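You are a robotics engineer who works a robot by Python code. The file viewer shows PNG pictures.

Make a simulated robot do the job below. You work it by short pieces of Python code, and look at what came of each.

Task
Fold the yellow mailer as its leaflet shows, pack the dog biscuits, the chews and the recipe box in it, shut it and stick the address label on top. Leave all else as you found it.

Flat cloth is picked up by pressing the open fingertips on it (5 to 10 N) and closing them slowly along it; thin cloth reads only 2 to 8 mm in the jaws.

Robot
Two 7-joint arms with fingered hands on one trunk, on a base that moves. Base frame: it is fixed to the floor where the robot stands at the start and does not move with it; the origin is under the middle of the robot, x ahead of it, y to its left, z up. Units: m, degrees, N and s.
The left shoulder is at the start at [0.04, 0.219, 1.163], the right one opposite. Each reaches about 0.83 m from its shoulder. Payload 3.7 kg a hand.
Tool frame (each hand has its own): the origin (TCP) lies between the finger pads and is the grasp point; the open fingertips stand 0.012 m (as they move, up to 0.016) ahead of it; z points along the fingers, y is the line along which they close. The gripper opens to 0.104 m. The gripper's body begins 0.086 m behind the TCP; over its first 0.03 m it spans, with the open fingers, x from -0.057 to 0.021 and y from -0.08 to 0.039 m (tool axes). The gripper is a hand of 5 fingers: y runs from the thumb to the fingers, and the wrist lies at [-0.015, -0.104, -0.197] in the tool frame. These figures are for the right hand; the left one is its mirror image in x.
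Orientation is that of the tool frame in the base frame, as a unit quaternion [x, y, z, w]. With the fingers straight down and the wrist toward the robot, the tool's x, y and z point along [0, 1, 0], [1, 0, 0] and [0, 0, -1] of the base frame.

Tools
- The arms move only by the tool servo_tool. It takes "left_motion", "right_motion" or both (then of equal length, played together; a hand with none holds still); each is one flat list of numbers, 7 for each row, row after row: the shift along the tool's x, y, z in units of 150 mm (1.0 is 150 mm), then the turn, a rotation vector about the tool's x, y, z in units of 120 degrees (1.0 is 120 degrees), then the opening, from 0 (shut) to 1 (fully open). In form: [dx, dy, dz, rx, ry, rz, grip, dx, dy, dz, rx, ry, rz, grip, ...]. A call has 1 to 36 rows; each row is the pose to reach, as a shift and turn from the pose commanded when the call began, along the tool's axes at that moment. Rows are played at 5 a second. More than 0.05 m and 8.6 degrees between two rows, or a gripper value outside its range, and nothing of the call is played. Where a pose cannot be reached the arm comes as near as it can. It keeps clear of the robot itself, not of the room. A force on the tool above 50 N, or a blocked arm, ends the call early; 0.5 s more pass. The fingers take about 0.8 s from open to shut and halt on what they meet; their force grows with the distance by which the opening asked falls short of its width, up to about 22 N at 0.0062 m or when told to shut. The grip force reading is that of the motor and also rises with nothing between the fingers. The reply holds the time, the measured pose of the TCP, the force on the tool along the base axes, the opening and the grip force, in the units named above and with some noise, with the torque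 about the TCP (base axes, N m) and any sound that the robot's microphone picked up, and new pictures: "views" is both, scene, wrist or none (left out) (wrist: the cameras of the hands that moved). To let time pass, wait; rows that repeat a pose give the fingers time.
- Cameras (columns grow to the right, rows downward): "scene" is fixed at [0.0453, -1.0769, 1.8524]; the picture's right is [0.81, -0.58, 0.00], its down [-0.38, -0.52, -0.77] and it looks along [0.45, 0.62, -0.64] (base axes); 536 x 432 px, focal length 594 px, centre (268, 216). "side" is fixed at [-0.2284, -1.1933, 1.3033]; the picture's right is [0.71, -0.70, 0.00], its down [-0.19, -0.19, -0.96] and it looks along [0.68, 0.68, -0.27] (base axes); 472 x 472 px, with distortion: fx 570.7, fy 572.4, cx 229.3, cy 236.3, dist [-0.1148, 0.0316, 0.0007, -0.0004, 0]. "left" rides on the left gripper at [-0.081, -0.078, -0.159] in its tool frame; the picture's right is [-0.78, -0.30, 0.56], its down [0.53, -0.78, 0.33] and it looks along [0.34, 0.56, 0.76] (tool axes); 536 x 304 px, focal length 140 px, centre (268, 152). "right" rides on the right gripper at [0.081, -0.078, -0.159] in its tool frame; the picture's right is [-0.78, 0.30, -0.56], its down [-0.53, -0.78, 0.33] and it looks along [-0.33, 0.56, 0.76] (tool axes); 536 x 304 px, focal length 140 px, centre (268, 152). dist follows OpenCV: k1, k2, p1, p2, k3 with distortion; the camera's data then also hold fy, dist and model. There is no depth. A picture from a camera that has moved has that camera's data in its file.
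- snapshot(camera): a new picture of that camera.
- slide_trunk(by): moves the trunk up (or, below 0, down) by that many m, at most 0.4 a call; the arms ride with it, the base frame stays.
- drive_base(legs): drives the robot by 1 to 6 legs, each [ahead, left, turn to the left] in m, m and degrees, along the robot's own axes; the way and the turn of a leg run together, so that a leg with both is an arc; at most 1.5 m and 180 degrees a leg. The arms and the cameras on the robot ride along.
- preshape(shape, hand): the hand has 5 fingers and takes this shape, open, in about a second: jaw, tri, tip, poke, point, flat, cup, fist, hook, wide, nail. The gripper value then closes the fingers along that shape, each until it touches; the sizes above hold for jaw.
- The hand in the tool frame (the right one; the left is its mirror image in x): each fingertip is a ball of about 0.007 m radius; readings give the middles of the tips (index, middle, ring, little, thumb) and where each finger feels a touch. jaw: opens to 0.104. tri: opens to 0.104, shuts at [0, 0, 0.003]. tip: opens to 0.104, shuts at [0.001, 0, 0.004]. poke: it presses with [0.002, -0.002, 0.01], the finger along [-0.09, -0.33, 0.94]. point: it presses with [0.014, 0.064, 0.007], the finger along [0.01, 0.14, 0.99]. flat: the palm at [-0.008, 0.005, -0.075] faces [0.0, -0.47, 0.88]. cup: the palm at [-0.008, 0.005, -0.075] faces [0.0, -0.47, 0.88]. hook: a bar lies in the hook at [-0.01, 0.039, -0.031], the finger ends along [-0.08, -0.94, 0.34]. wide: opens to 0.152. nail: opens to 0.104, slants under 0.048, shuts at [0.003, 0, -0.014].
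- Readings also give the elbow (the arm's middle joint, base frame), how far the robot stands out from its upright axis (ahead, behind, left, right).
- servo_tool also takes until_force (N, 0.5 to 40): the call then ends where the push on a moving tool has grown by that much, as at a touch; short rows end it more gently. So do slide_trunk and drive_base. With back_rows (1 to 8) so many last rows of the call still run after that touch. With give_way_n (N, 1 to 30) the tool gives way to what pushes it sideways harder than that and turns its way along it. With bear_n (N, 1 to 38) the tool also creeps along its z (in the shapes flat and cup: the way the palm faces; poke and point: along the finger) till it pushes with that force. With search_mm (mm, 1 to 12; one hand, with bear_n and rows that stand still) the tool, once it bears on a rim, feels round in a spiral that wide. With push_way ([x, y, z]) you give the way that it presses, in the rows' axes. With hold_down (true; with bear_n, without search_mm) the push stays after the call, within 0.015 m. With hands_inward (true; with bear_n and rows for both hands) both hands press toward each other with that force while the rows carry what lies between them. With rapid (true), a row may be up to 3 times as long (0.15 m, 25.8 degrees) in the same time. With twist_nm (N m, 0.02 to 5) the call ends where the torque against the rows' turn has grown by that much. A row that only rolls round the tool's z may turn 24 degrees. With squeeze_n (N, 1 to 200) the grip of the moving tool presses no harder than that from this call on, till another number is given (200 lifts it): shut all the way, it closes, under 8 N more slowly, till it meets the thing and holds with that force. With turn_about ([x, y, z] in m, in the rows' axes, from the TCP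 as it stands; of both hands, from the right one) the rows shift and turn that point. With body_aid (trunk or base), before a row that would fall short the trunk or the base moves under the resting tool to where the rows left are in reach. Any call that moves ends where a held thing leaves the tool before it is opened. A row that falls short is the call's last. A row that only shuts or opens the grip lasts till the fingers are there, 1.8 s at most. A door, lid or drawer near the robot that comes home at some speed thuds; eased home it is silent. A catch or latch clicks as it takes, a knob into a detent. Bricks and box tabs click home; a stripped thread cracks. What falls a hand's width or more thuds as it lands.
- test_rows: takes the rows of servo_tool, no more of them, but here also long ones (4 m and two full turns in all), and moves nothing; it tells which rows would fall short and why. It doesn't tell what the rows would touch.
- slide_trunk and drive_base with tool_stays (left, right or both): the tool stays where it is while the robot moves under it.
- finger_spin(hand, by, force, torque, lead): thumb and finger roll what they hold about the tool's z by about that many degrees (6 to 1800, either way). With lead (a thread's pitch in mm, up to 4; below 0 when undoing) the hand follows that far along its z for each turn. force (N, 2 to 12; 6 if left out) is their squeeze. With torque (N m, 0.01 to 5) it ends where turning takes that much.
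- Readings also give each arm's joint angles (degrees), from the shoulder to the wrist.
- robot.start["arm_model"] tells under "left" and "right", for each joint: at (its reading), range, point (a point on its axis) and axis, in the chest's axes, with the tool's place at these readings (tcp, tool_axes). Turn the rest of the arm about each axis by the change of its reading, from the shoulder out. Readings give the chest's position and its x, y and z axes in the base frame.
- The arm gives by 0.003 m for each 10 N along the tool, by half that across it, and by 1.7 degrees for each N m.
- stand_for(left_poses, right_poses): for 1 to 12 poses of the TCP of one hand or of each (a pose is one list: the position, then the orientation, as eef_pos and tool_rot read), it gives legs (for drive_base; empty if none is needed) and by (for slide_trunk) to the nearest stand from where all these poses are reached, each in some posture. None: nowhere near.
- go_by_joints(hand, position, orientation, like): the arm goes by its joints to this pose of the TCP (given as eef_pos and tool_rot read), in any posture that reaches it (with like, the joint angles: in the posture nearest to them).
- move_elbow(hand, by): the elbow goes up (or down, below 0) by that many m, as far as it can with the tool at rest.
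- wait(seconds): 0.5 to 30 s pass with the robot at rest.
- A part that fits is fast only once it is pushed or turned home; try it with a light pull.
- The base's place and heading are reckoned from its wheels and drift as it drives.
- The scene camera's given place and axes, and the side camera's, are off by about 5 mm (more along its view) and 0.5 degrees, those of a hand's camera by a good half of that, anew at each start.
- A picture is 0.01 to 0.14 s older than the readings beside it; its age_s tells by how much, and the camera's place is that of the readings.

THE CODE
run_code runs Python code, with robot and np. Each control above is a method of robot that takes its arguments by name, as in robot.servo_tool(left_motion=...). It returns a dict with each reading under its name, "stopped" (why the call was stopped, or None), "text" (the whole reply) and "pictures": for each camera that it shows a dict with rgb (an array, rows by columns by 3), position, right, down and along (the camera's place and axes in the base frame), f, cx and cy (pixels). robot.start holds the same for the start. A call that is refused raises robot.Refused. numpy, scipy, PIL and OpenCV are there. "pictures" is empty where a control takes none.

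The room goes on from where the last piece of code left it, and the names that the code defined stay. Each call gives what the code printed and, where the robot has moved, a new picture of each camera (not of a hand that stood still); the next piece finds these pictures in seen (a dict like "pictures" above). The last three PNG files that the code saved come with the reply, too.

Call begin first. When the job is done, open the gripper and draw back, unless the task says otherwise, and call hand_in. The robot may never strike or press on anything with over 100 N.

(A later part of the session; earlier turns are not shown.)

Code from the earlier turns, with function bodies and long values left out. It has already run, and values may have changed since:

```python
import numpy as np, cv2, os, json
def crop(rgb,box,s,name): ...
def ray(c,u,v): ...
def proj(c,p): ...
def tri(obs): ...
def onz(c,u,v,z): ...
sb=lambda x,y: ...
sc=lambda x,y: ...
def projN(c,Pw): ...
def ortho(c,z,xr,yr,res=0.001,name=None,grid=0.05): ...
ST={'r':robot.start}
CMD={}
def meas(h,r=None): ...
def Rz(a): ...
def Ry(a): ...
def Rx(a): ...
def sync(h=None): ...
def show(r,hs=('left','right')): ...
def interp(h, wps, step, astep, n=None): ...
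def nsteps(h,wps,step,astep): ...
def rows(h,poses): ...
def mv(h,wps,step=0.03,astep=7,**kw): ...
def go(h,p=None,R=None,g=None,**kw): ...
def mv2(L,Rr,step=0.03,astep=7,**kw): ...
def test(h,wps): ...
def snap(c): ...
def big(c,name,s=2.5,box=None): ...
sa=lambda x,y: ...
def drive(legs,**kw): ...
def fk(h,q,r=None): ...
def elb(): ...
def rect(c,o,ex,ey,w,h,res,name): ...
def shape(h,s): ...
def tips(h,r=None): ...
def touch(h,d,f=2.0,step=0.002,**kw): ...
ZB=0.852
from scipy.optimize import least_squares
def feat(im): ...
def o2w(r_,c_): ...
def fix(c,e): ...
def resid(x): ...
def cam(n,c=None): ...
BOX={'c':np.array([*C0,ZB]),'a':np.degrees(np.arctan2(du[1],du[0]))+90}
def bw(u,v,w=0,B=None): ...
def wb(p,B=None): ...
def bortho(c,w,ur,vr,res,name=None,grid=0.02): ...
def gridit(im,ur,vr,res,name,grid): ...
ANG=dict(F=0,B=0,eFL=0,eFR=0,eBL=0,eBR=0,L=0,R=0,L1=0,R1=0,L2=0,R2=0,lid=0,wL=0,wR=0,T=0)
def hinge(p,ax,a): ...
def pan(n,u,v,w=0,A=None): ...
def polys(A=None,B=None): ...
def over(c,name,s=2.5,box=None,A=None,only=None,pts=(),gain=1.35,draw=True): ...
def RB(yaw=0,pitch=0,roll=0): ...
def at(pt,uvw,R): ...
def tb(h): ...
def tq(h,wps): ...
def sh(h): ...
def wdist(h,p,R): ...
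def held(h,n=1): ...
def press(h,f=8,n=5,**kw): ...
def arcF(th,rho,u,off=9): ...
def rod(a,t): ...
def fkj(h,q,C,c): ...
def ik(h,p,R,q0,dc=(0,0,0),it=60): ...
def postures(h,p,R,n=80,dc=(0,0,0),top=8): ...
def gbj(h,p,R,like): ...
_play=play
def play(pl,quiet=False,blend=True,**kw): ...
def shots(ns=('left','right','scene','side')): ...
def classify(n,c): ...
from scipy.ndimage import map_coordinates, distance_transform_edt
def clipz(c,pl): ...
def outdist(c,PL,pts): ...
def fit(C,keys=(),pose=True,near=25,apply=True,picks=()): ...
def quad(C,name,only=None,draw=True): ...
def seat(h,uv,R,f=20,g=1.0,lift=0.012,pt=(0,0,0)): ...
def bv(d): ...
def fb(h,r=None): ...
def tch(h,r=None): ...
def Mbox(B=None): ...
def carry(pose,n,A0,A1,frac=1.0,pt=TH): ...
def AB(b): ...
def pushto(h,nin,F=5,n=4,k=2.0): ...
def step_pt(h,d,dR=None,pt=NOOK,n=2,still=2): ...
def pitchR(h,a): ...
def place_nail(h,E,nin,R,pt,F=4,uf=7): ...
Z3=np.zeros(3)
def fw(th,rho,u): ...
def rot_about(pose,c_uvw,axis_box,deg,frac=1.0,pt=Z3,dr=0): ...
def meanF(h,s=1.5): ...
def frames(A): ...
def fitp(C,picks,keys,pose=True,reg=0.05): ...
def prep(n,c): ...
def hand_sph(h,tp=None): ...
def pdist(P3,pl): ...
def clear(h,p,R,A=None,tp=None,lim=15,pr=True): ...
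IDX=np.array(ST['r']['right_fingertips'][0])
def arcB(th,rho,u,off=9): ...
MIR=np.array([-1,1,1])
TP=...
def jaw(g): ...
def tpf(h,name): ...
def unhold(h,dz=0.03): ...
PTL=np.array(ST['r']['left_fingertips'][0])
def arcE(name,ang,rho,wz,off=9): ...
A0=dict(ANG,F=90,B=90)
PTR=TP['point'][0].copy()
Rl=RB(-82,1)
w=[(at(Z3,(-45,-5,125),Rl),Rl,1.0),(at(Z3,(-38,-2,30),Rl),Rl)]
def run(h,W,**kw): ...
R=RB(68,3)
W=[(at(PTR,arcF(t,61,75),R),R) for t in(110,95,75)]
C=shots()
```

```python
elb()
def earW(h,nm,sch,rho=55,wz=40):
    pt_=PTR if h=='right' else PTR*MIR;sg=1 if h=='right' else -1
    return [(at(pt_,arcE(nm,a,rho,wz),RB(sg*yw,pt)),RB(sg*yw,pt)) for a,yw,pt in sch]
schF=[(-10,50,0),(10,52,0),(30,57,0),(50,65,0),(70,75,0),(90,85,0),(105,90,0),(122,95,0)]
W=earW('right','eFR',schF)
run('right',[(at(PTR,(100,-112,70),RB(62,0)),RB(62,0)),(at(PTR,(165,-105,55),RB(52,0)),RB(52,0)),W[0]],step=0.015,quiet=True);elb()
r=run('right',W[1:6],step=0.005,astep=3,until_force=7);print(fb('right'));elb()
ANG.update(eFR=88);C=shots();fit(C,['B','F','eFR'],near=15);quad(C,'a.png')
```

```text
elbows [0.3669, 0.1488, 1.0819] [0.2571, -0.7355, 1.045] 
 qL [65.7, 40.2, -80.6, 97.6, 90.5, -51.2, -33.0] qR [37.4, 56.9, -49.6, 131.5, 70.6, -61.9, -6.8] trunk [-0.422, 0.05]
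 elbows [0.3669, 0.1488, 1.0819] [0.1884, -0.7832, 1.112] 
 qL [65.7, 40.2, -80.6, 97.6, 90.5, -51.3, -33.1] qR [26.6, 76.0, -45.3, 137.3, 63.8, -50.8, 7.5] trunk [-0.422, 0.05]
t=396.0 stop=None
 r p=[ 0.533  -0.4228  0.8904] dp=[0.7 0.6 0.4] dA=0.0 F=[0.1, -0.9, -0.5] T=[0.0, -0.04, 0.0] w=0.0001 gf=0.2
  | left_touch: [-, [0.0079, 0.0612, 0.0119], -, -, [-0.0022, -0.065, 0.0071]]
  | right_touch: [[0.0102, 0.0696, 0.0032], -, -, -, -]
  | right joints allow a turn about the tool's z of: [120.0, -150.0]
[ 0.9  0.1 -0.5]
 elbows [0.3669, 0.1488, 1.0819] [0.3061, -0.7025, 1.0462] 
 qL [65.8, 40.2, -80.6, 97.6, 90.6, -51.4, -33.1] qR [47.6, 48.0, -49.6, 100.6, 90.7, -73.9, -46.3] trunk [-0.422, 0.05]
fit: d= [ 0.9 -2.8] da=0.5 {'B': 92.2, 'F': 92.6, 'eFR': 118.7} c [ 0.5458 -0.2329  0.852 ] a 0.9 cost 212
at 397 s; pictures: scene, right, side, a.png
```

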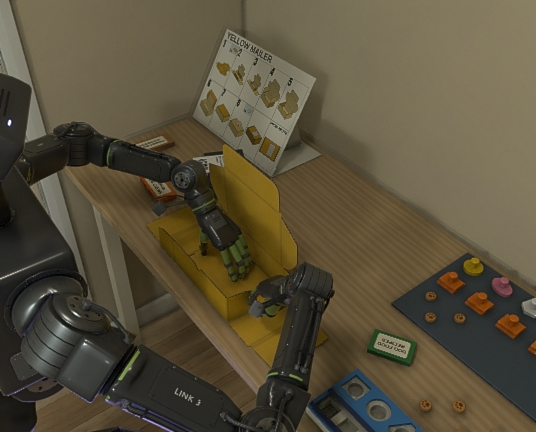

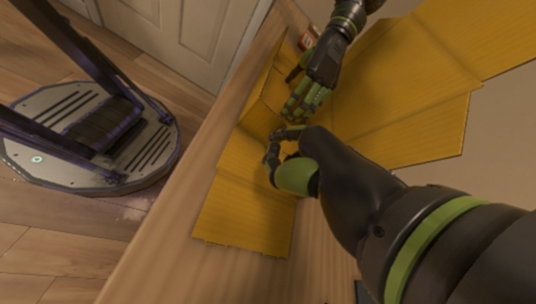

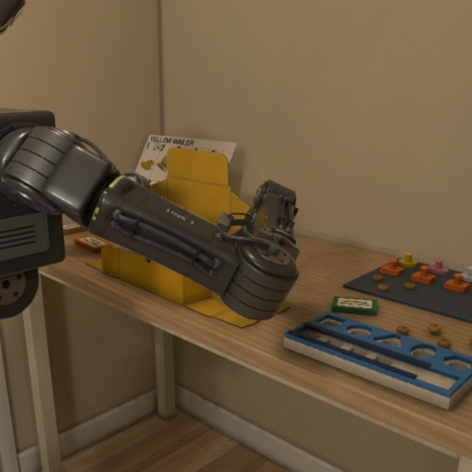

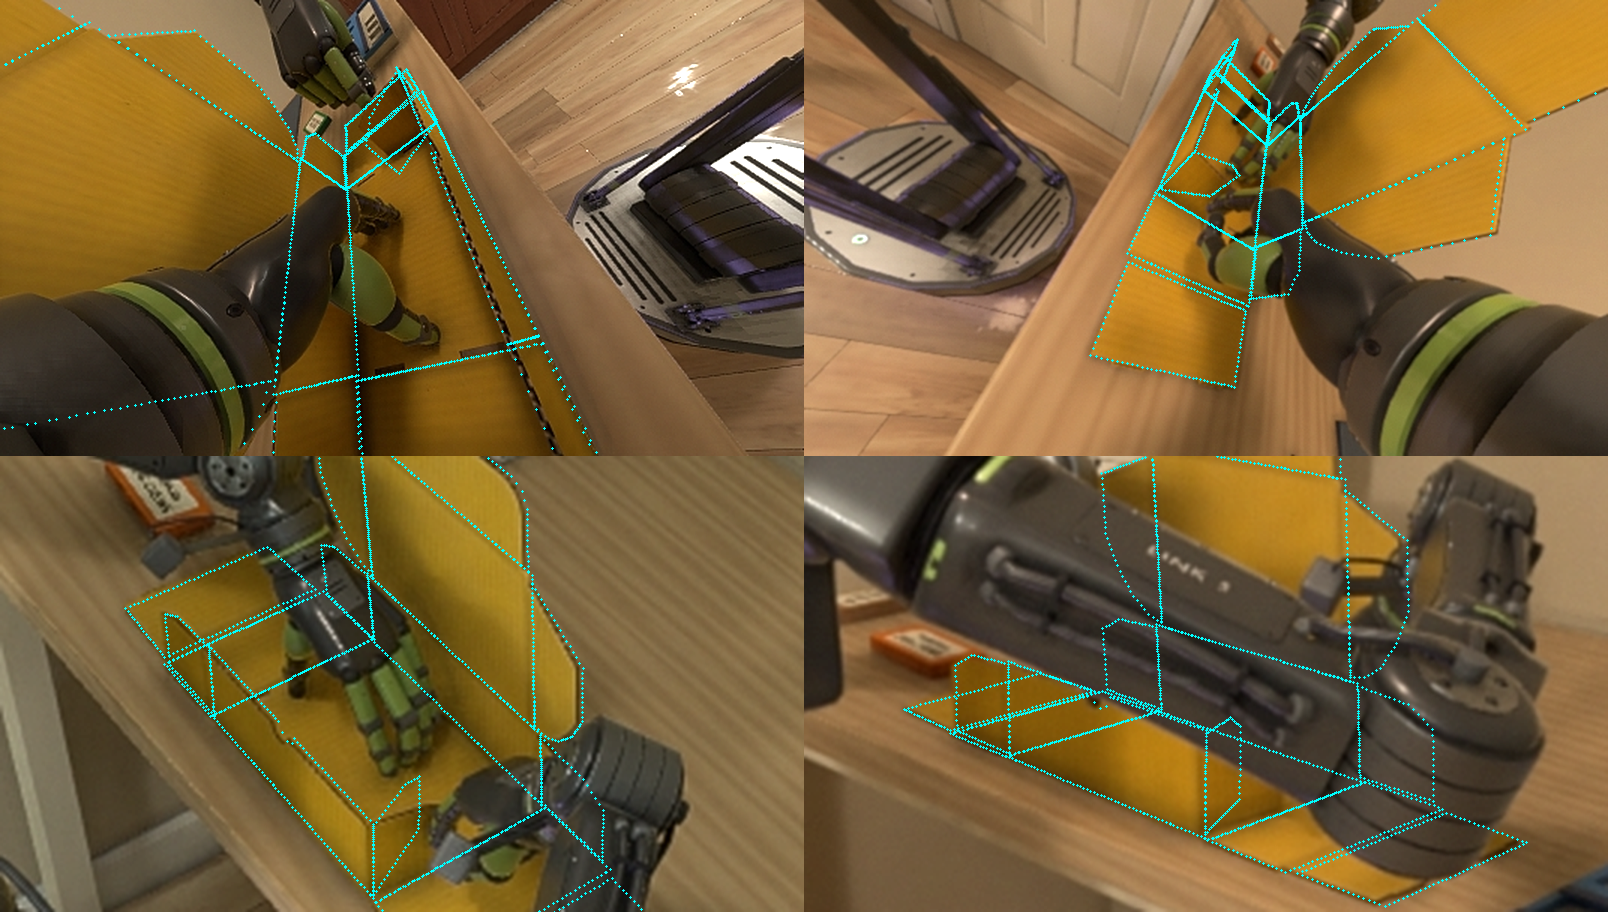

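```python
r=run('right',W[6:],step=0.005,astep=3,until_force=6);print(fb('right'));robot.wait(seconds=1.5)
run('right',[W[6],W[5],W[4],(at(PTR,(175,-30,60),RB(75,5)),RB(75,5))],step=0.01,quiet=True);robot.wait(seconds=1.5)
ANG.update(eFR=90);C=shots();fit(C,['B','F'],near=15);quad(C,'a.png')
over(C['right'],'b.png',5,(200,70,360,200),only=['eFR']);
```

```text
t=400.7 stop=None
 r p=[ 0.5408 -0.3913  0.8894] dp=[ 0.4 -0.9 -0.6] dA=0.4 F=[-0.7, -2.2, 1.3] T=[-0.01, -0.02, 0.01] w=0.0961 gf=0.0
  | left_touch: [-, [0.0087, 0.0623, 0.0121], -, -, [-0.0033, -0.0649, 0.0071]]
  | right_touch: [[0.0187, 0.0679, -0.0034], -, -, -, -]
  | right joints allow a turn about the tool's z of: [190.0, -140.0]
[ 2.2 -0.7  1.3]
fit: d= [0.1 1.4] da=-0.1 {'B': 92.4, 'F': 89.4} c [ 0.5459 -0.2316  0.852 ] a 0.8 cost 230
at 407 s; pictures: scene, right, side, a.png, b.png
```

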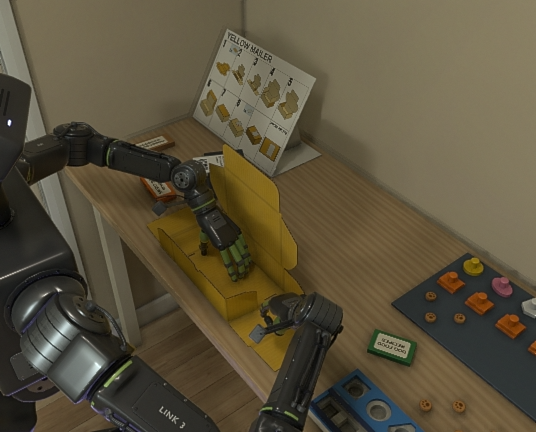

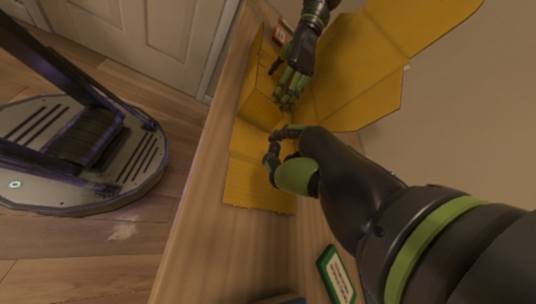

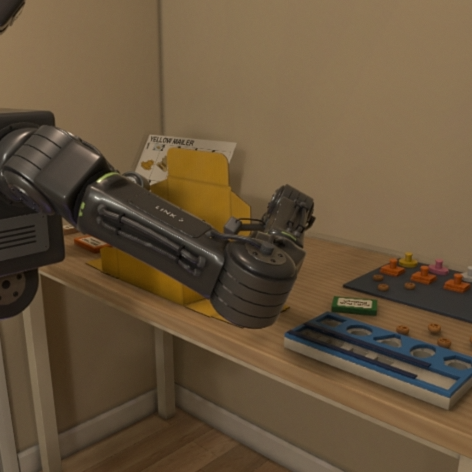

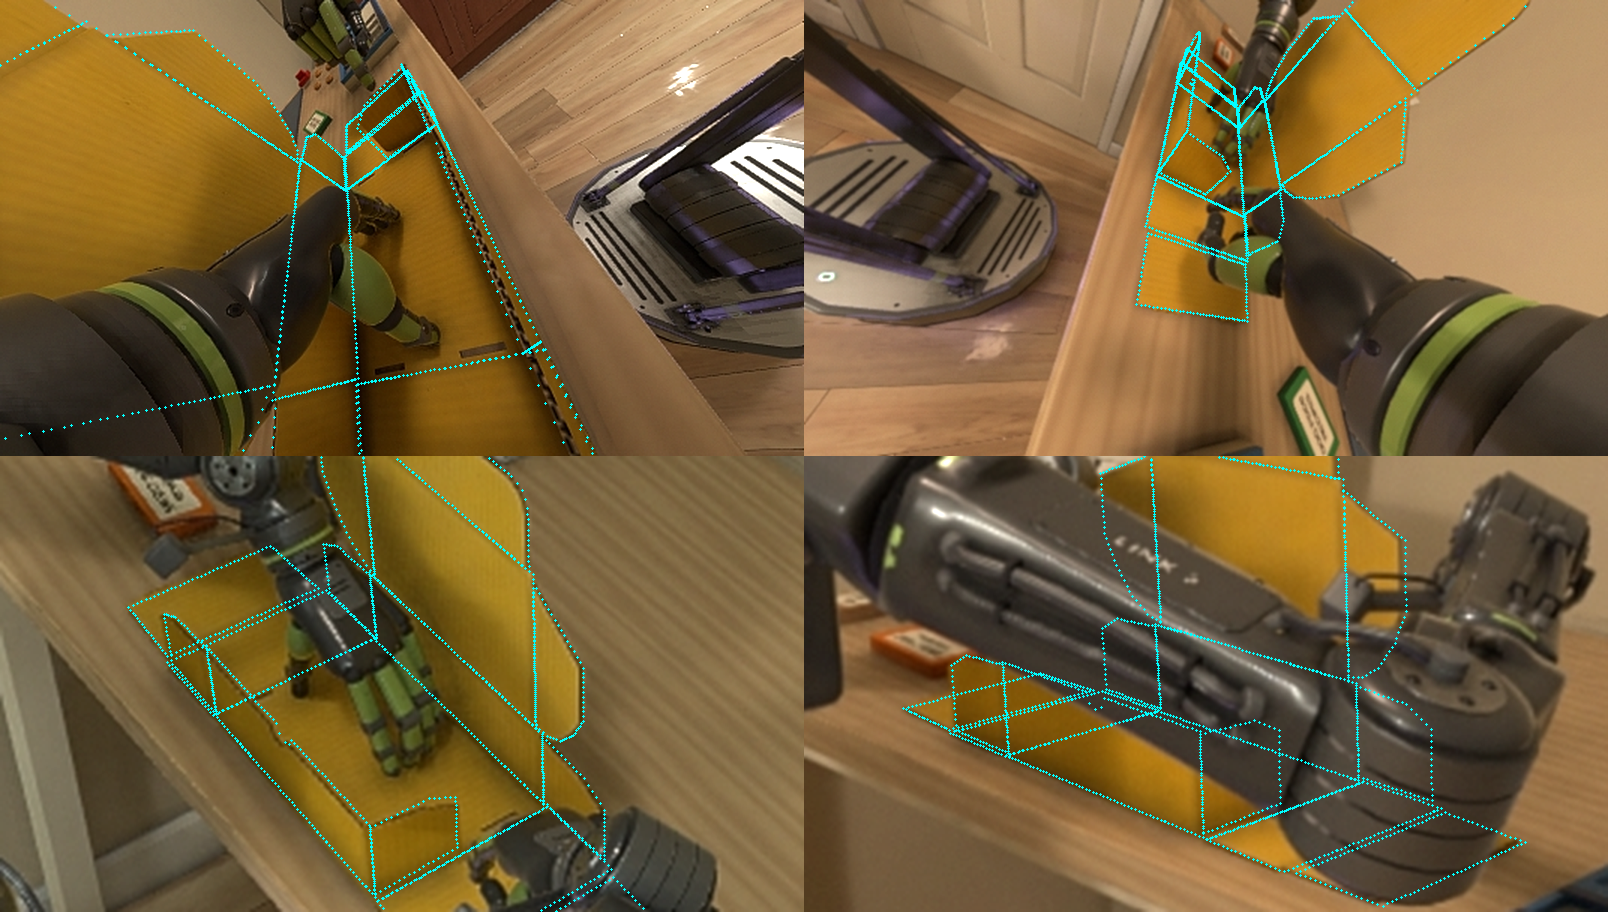

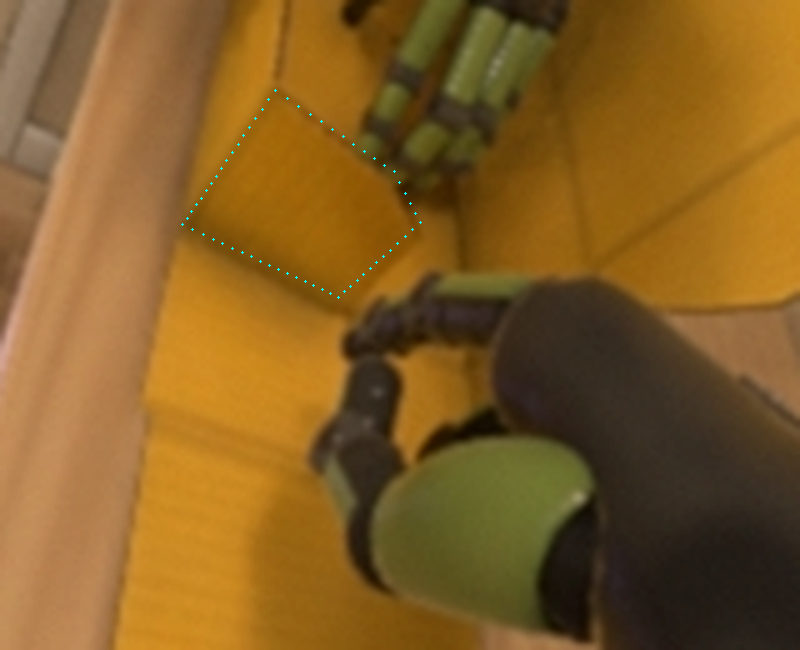

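```python
def pathclear(h,W,lim=8,A=None,tp=None,step=0.015):
    worst={}
    for p,R,g in interp(h,W,step,6):
        for k,v in clear(h,p,R,A=A,tp=tp,lim=lim,pr=False).items():
            if k not in worst or v[1]<worst[k][1]:worst[k]=v
    print('path',worst);return worst
schB=[(-10,92,14),(10,92,15),(30,90,15),(50,84,15),(70,77,15),(90,70,12),(105,64,11),(121,60,10)]
W=earW('right','eBR',schB)
A_=[(at(PTR,(215,20,55),RB(80,10)),RB(80,10)),(at(PTR,(212,97,45),RB(88,14)),RB(88,14)),W[0]]
pathclear('right',A_,15);run('right',A_,step=0.015,quiet=True);elb()
r=run('right',W[1:],step=0.005,astep=3,until_force=7);print(fb('right'));robot.wait(seconds=1.5)
run('right',[W[6],W[5],W[4],(at(PTR,(180,20,60),RB(75,10)),RB(75,10))],step=0.01,quiet=True);robot.wait(seconds=1.5)
ANG.update(eBR=90);C=shots();fit(C,['B','F'],near=15);quad(C,'a.png')
```

```text
path {'eBR': ('t0', 13)}
 elbows [0.3661, 0.1505, 1.0822] [0.3884, -0.6135, 1.0607] 
 qL [65.9, 40.1, -80.6, 97.7, 90.4, -51.7, -32.8] qR [61.0, 27.9, -45.1, 41.6, 102.2, -88.6, -90.4] trunk [-0.422, 0.05]
t=420.3 stop=None
 r p=[ 0.5516 -0.3905  0.8784] dp=[-0.6  0.3  0.2] dA=0.1 F=[-0.8, -0.4, 0.5] T=[-0.01, -0.02, 0.02] w=0.0000 gf=0.2
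  | left_touch: [-, [0.0083, 0.0628, 0.0121], -, -, [-0.0034, -0.0646, 0.0061]]
  | right_touch: [[0.0138, 0.0699, 0.0048], -, -, -, -]
  | right joints allow a turn about the tool's z of: [100.0, -170.0]
[ 0.4 -0.8  0.5]
fit: d= [0.5 0.4] da=0.1 {'B': 89.7, 'F': 97.0} c [ 0.5464 -0.2311  0.852 ] a 0.9 cost 382
at 427 s; pictures: scene, right, side, a.png
```

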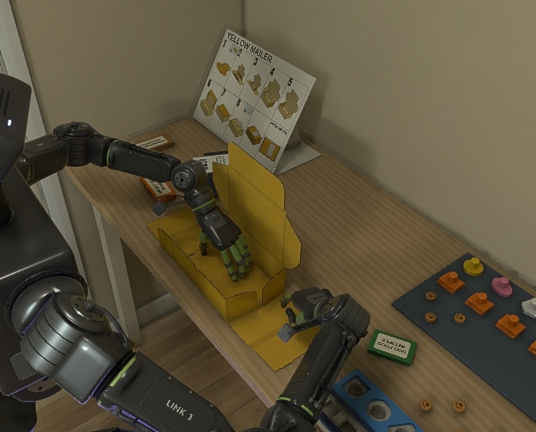

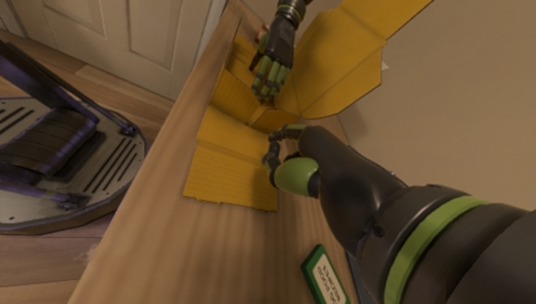

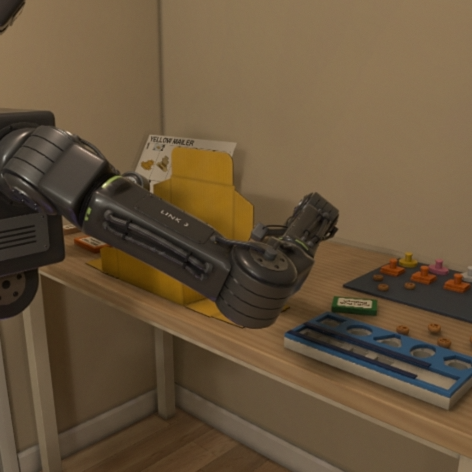

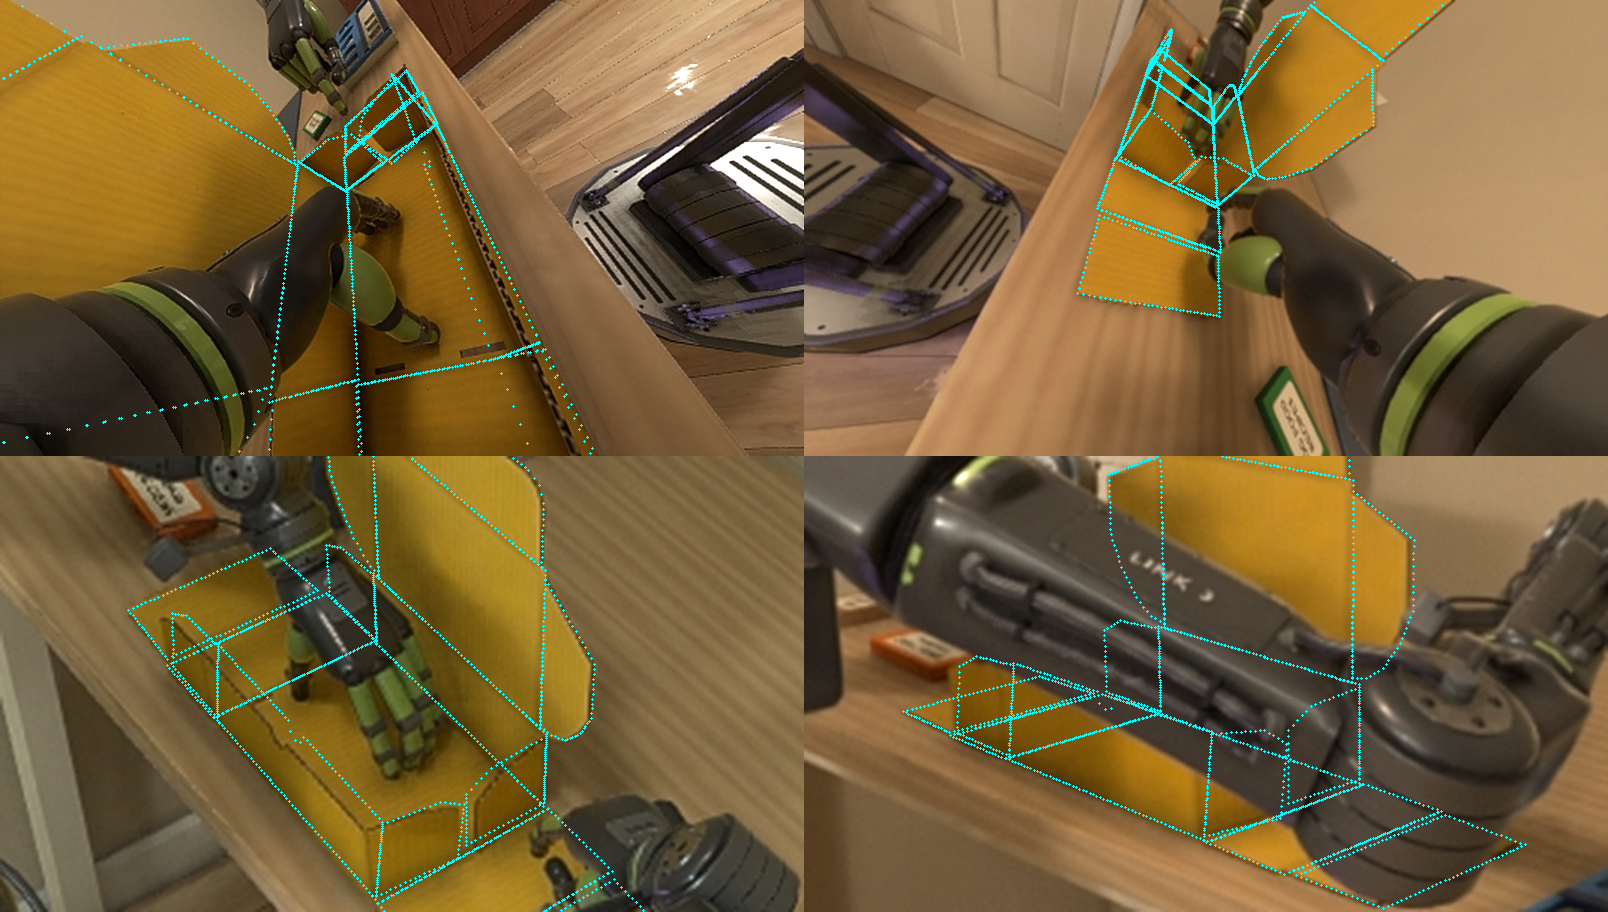

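```python
ANG.update(F=87,eBR=86)
run('right',[(at(PTR,(215,-10,130),RB(70,5)),RB(70,5))],step=0.02,quiet=True)
shape('right','jaw')
unhold('left',0.012)
r=drive([[-0.06,0,0]],tool_stays='both')
Rl=RB(-82,1)
go('left',at(Z3,(-30,-2,14),Rl),Rl,step=0.005,views='none',quiet=True)
play({'left':held('left',5)},bear_n=8,views='none',quiet=True)
d=np.array([0.472,-0.27,ZB])-BOX['c'];print(d)
r=go('left',CMD['left'][0]+d,step=0.006,bear_n=8,views='none');BOX['c']=BOX['c']+d
unhold('left',0.03)
C=shots();fit(C,['B'],near=25);quad(C,'a.png');elb()
```

```text
jaw 0.0943 [[0.0058, 0.0578, 0.0032], [-0.0109, 0.0535, 0.004], [-0.0268, 0.0486, 0.0035], [-0.0445, 0.0461, -0.0135], [0.0003, -0.056, 0.0031]]
OFF TARGET left [ -2.4   1.4 -10.5] 0.8265999570664676
t=434.7 stop=None
 l p=[ 0.543  -0.1932  0.8634] dp=[0. 0. 0.] dA=0.0 F=[0.3, 0.1, 1.8] T=[-0.04, -0.04, -0.03] w=0.1040 gf=0.1
 r p=[ 0.5328 -0.5158  0.974 ] dp=[0. 0. 0.] dA=0.0 F=[-0.1, 0.4, -0.9] T=[0.01, 0.01, 0.01] w=0.0954 gf=0.0
  | left_touch: [-, [0.0085, 0.0627, 0.0106], -, -, [-0.0006, -0.0608, 0.0095]]
[0.0279, -0.2583, 0.2] [0.576, 0.328, 0.449, 0.548] elbows [0.3269, 0.12, 1.0816] [0.2387, -0.7315, 1.0855]
[-0.0744 -0.0389  0.    ]
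t=440.4 stop=None
 l p=[ 0.4728 -0.2393  0.8621] dp=[0. 0. 0.] dA=0.0 F=[1.3, 0.8, 8.1] T=[-0.21, -0.07, 0.04] w=0.0964 gf=0.0
  | left_touch: [-, [0.0086, 0.0619, 0.0124], -, -, [-0.0016, -0.0589, 0.0079]]
  | left joints allow a turn about the tool's z of: [160.0, -170.0]
fit: d= [57.5 31.8] da=3.2 {'B': 86.6} c [ 0.5295 -0.2382  0.852 ] a 4.1 cost 408
 elbows [0.3243, 0.1254, 1.0871] [0.2382, -0.73, 1.0885] 
 qL [67.7, 35.1, -79.3, 101.7, 84.2, -55.0, -20.4] qR [54.3, 55.1, -41.7, 90.2, 99.9, -77.2, -46.1] trunk [-0.422, 0.05]
at 442 s; pictures: scene, right, left, side, a.png
```

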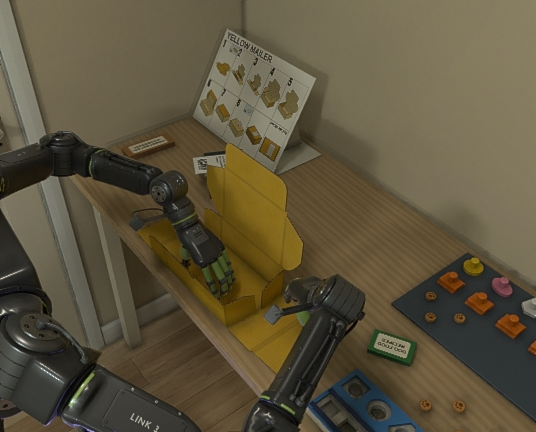

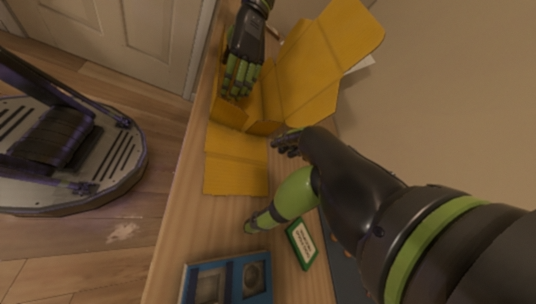

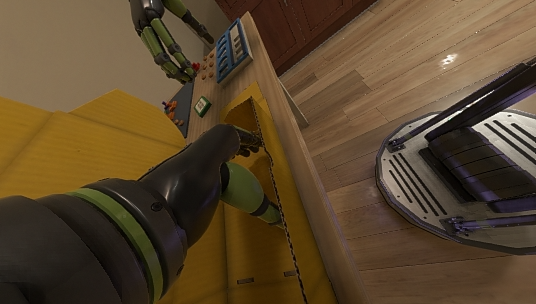

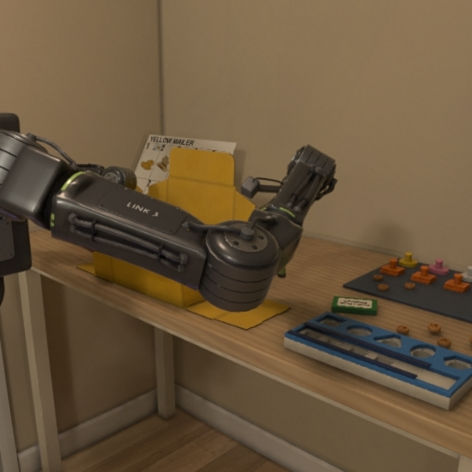

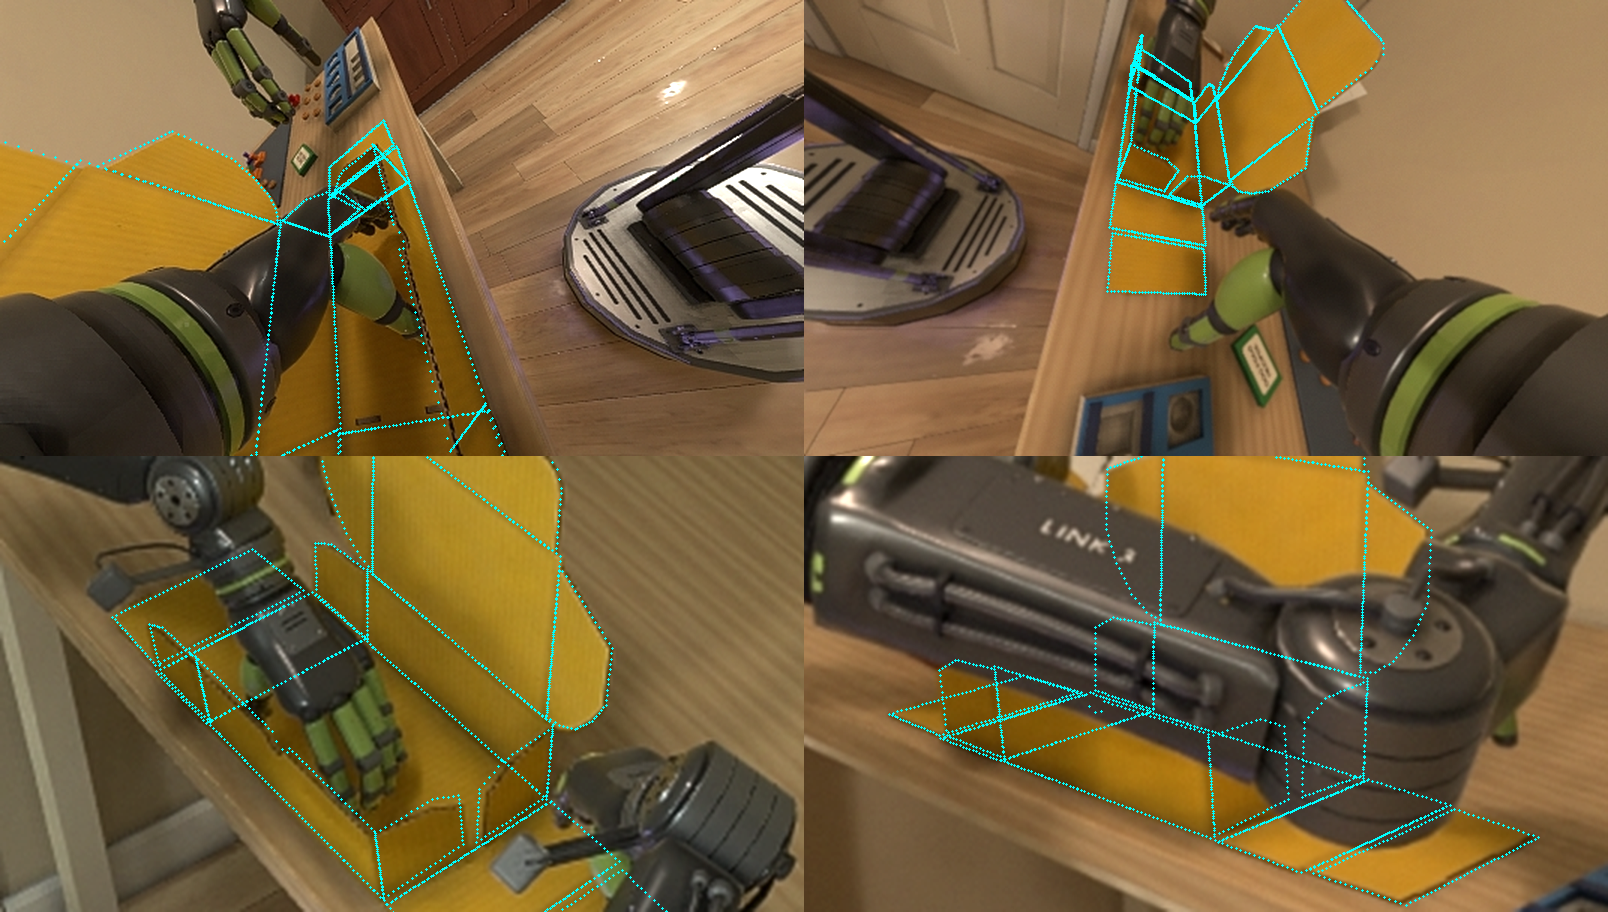

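```python
def darkpts(n,c):
    y,rg,s=classify(n,c);g=cv2.GaussianBlur(c['rgb'][...,0].astype(np.float32),(0,0),0.5)
    cl=cv2.morphologyEx(g,cv2.MORPH_CLOSE,np.ones((5,5),np.uint8));bh=(cl-g)/(cl+5)
    Y=((y>0.58)&(rg>0.07)&(rg<0.285*y)&(s>90)).astype(np.float32)
    m=(bh>0.13)&(cv2.blur(Y,(9,9))>0.55)
    v,u=np.nonzero(m);return np.stack([u,v],-1).astype(float)
def edgedist(c,PL,pts):
    best=np.full(len(pts),1e3)
    for pl in PL.values():
        pl=clipz(c,pl)
        if len(pl)<3:continue
        a=np.stack(projN(c,pl),-1);e=np.roll(a,-1,0)-a;d=pts[:,None]-a[None]
        t=np.clip((d*e).sum(-1)/((e*e).sum(-1)+1e-9),0,1);best=np.minimum(best,np.linalg.norm(d-t[...,None]*e,axis=-1).min(1))
    return best
def fit(C,keys=(),pose=True,near=25,apply=True,dark=1.0):
    PP={};PL0=polys()
    for n,c in C.items():
        dt,pts=prep(n.split('#')[0],c);pts=pts[outdist(c,PL0,pts)<near];dk=darkpts(n,c);dk=dk[edgedist(c,PL0,dk)<near] if len(dk) else dk
        PP[n]=(dt,pts[::max(1,len(pts)//300)],dk[::max(1,len(dk)//200)])
    NS={n:[max(1,int(np.linalg.norm(a-b)/0.012)) for a,b in zip(pl,np.roll(pl,-1,0))] for n,pl in PL0.items()}
    def unpack(x):
        A=dict(ANG);B=dict(BOX)
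        if pose:B={'c':BOX['c']+[x[0]/1000,x[1]/1000,0],'a':BOX['a']+x[2]/3}
        for i,k in enumerate(keys):A[k]=ANG[k]+x[3+i]
        return A,B
    def f(x):
        A,B=unpack(x);PL=polys(A,B);o=[x*0.1]
        sp=np.vstack([np.linspace(a,b,k,endpoint=False) for n,pl in PL.items() for a,b,k in zip(pl,np.roll(pl,-1,0),NS[n])])
        for n,c in C.items():
            dt,pts,dk=PP[n];u,v=projN(c,sp);wt=1.0 if n[0] in'lr' else 1.5
            o.append(wt*map_coordinates(dt,[v,u],order=1,cval=0))
            if len(pts):o.append(wt*outdist(c,PL,pts))
            if len(dk) and dark:o.append(dark*wt*0.7*edgedist(c,PL,dk))
        return np.concatenate(o)
    def jac(x):
        J=[]
        for i in range(len(x)):
            d=np.zeros(len(x));d[i]=0.4;J.append((f(x+d)-f(x-d))/0.8)
        return np.array(J).T
    s=least_squares(f,np.zeros(3+len(keys)),jac=jac,loss='cauchy',f_scale=2.0,max_nfev=25,xtol=1e-3,ftol=1e-4)
    A,B=unpack(s.x);print('fit: d=',np.round(s.x[:2],1),'da=%.1f'%(s.x[2]/3),{k:round(float(A[k]),1) for k in keys},'c',B['c'],'a %.1f'%B['a'],'cost %.0f'%s.cost)
    if apply:ANG.update(A);BOX.update(B)
fit(C,['B','F','eFR','eBR'],near=12)
def unhold(h,dz=0.03):
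    sync(h);_play({h:interp(h,[(CMD[h][0]+[0,0,dz+0.008],None)],0.01,7)},quiet=True,views='none') if False else None
    p,R=CMD[h];robot_r=robot.servo_tool(**{h+'_motion':rows(h,interp(h,[(p+[0,0,dz+0.008],None)],0.01,7))},views='none');ST['r']=robot_r;sync(h)
def pinchF(h,U,rho=56,g=0.4):
    R=RB(0,3)
    run(h,[(at(Z3,(U,-77-rho*np.cos(np.radians(ANG['F'])),120),R),R,g)],step=0.02,quiet=True)
    run(h,[(at(Z3,np.array(fw(ANG['F'],rho,U))+[0,-1,0],R),R,g)],step=0.015,quiet=True)
    return mv(h,[(None,None,0.2),(None,None,0.0),(None,None,0.0)],squeeze_n=12,views='none')
w=[(at(Z3,(-30,-30,125),RB(-80)),RB(-80),0.8),(at(Z3,(-28,-60,130),RB(-35)),RB(-35),0.4)];pathclear('left',w,lim=5);run('left',w,step=0.02,quiet=True)
pinchF('left',-25)
C=shots();fit(C,['B','F'],near=15);quad(C,'a.png')
```

```text
fit: d= [-0.4 -2.6] da=0.1 {'B': 86.8, 'F': 84.9, 'eFR': 84.0, 'eBR': 82.4} c [ 0.5291 -0.2408  0.852 ] a 4.2 cost 587
path {}
t=453.3 stop=None
 l p=[ 0.4445 -0.2218  0.9061] dp=[-1.   0.1 -1.8] dA=0.1 F=[0.0, -0.8, 0.9] T=[0.0, 0.0, -0.04] w=0.0012 gf=11.5
  | left_touch: [[-0.0059, -0.0004, 0.0034], [0.0116, 0.0, 0.0045], -, [0.0425, -0.0026, -0.0123], [0.0003, -0.0035, 0.0018]]
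  | left joints allow a turn about the tool's z of: [260.0, -70.0]
fit: d= [-3.7  5.4] da=2.3 {'B': 86.4, 'F': 83.6} c [ 0.5254 -0.2354  0.852 ] a 6.5 cost 673
at 454 s; pictures: scene, left, side, a.png
```

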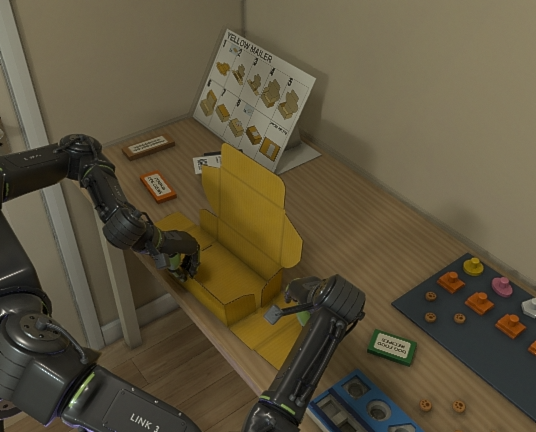

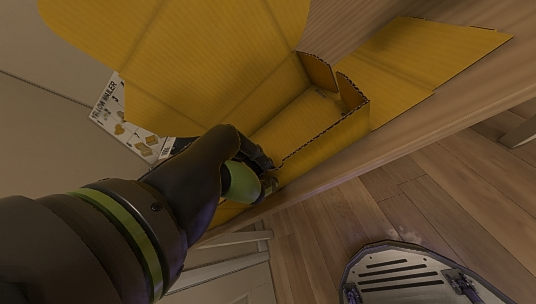

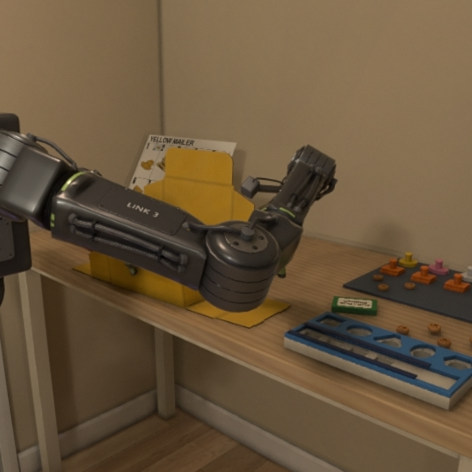

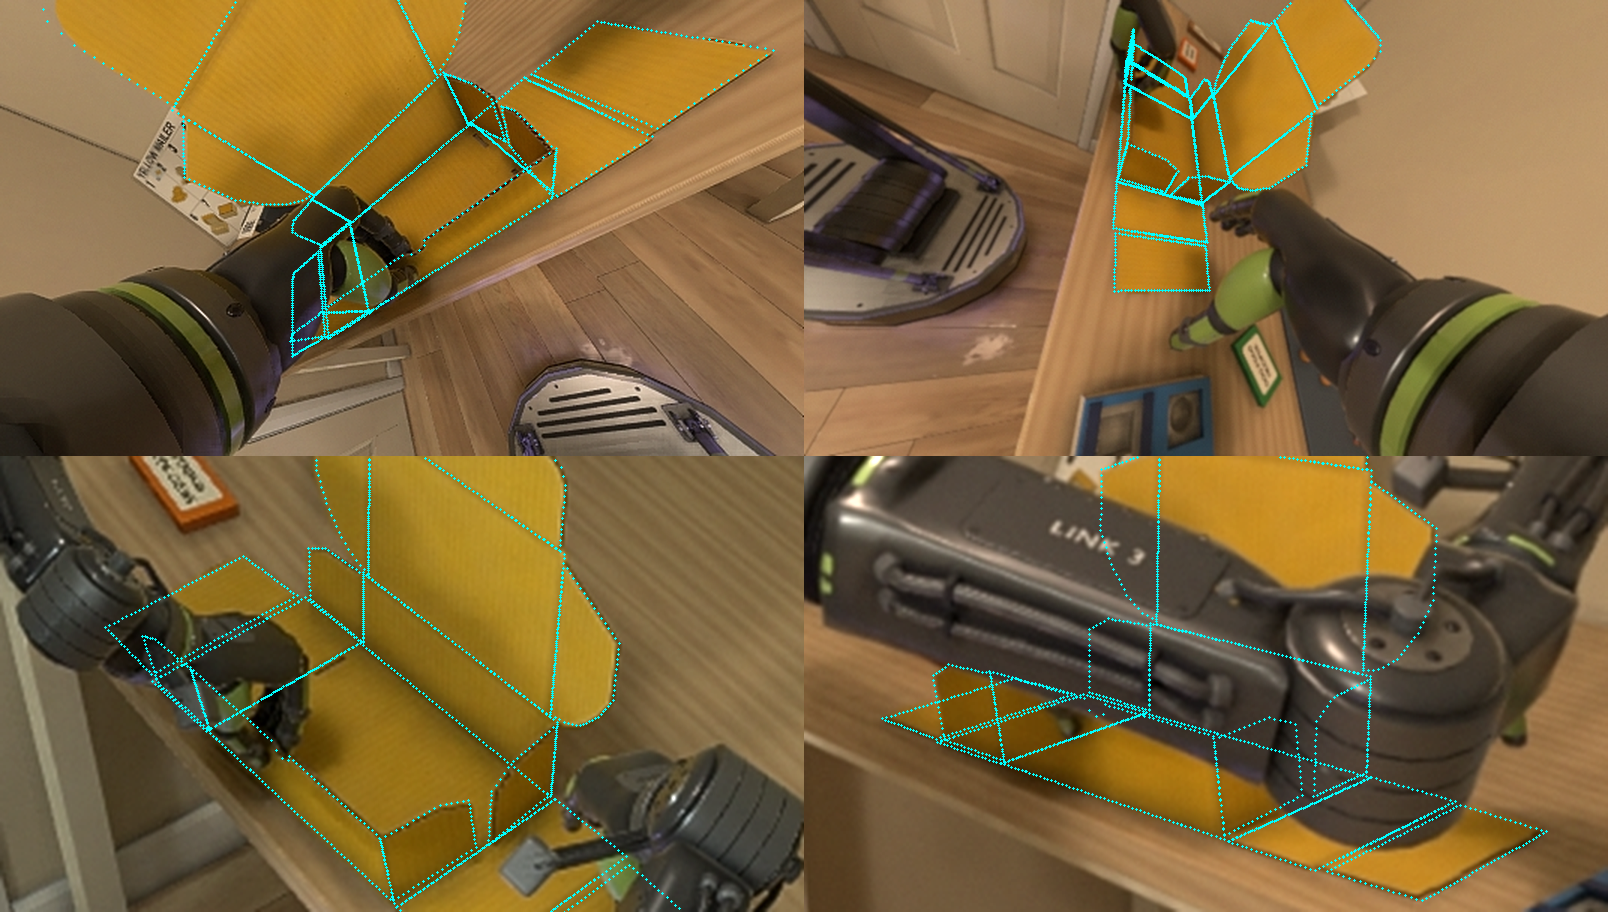

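```python
def moveto(h,c,a,**kw):
    p,R=CMD[h];dR=Rz(a-BOX['a']);c=np.array([c[0],c[1],ZB]);w=[(c+dR.apply(p-BOX['c']),dR*R)]
    r=run(h,w,step=0.006,astep=1,blend=False,until_force=6,**kw);BOX.update(c=c,a=a);return r
moveto('left',(0.468,-0.27),1.0)
C=shots();fit(C,['B','F'],near=20);quad(C,'a.png')
# table edge from the right and left cameras
ortho(C['left'],0.85,(0.33,0.7),(-0.65,-0.1),0.0006,'b.png');
```

```text
t=458.9 stop=None
 l p=[ 0.3883 -0.2492  0.9066] dp=[-1.5 -0.2 -1.3] dA=0.6 F=[0.2, -0.5, 0.7] T=[0.02, -0.02, 0.05] w=0.0000 gf=11.4
  | left_touch: [[-0.0061, 0.0013, 0.0032], [0.0114, -0.0014, 0.0046], -, -, [0.0003, -0.0032, 0.0025]]
  | left joints allow a turn about the tool's z of: [270.0, -60.0]
fit: d= [ 2.7 10.4] da=7.5 {'B': 86.9, 'F': 85.1} c [ 0.4707 -0.2596  0.852 ] a 8.5 cost 600
at 459 s; pictures: scene, left, side, a.png, b.png
```

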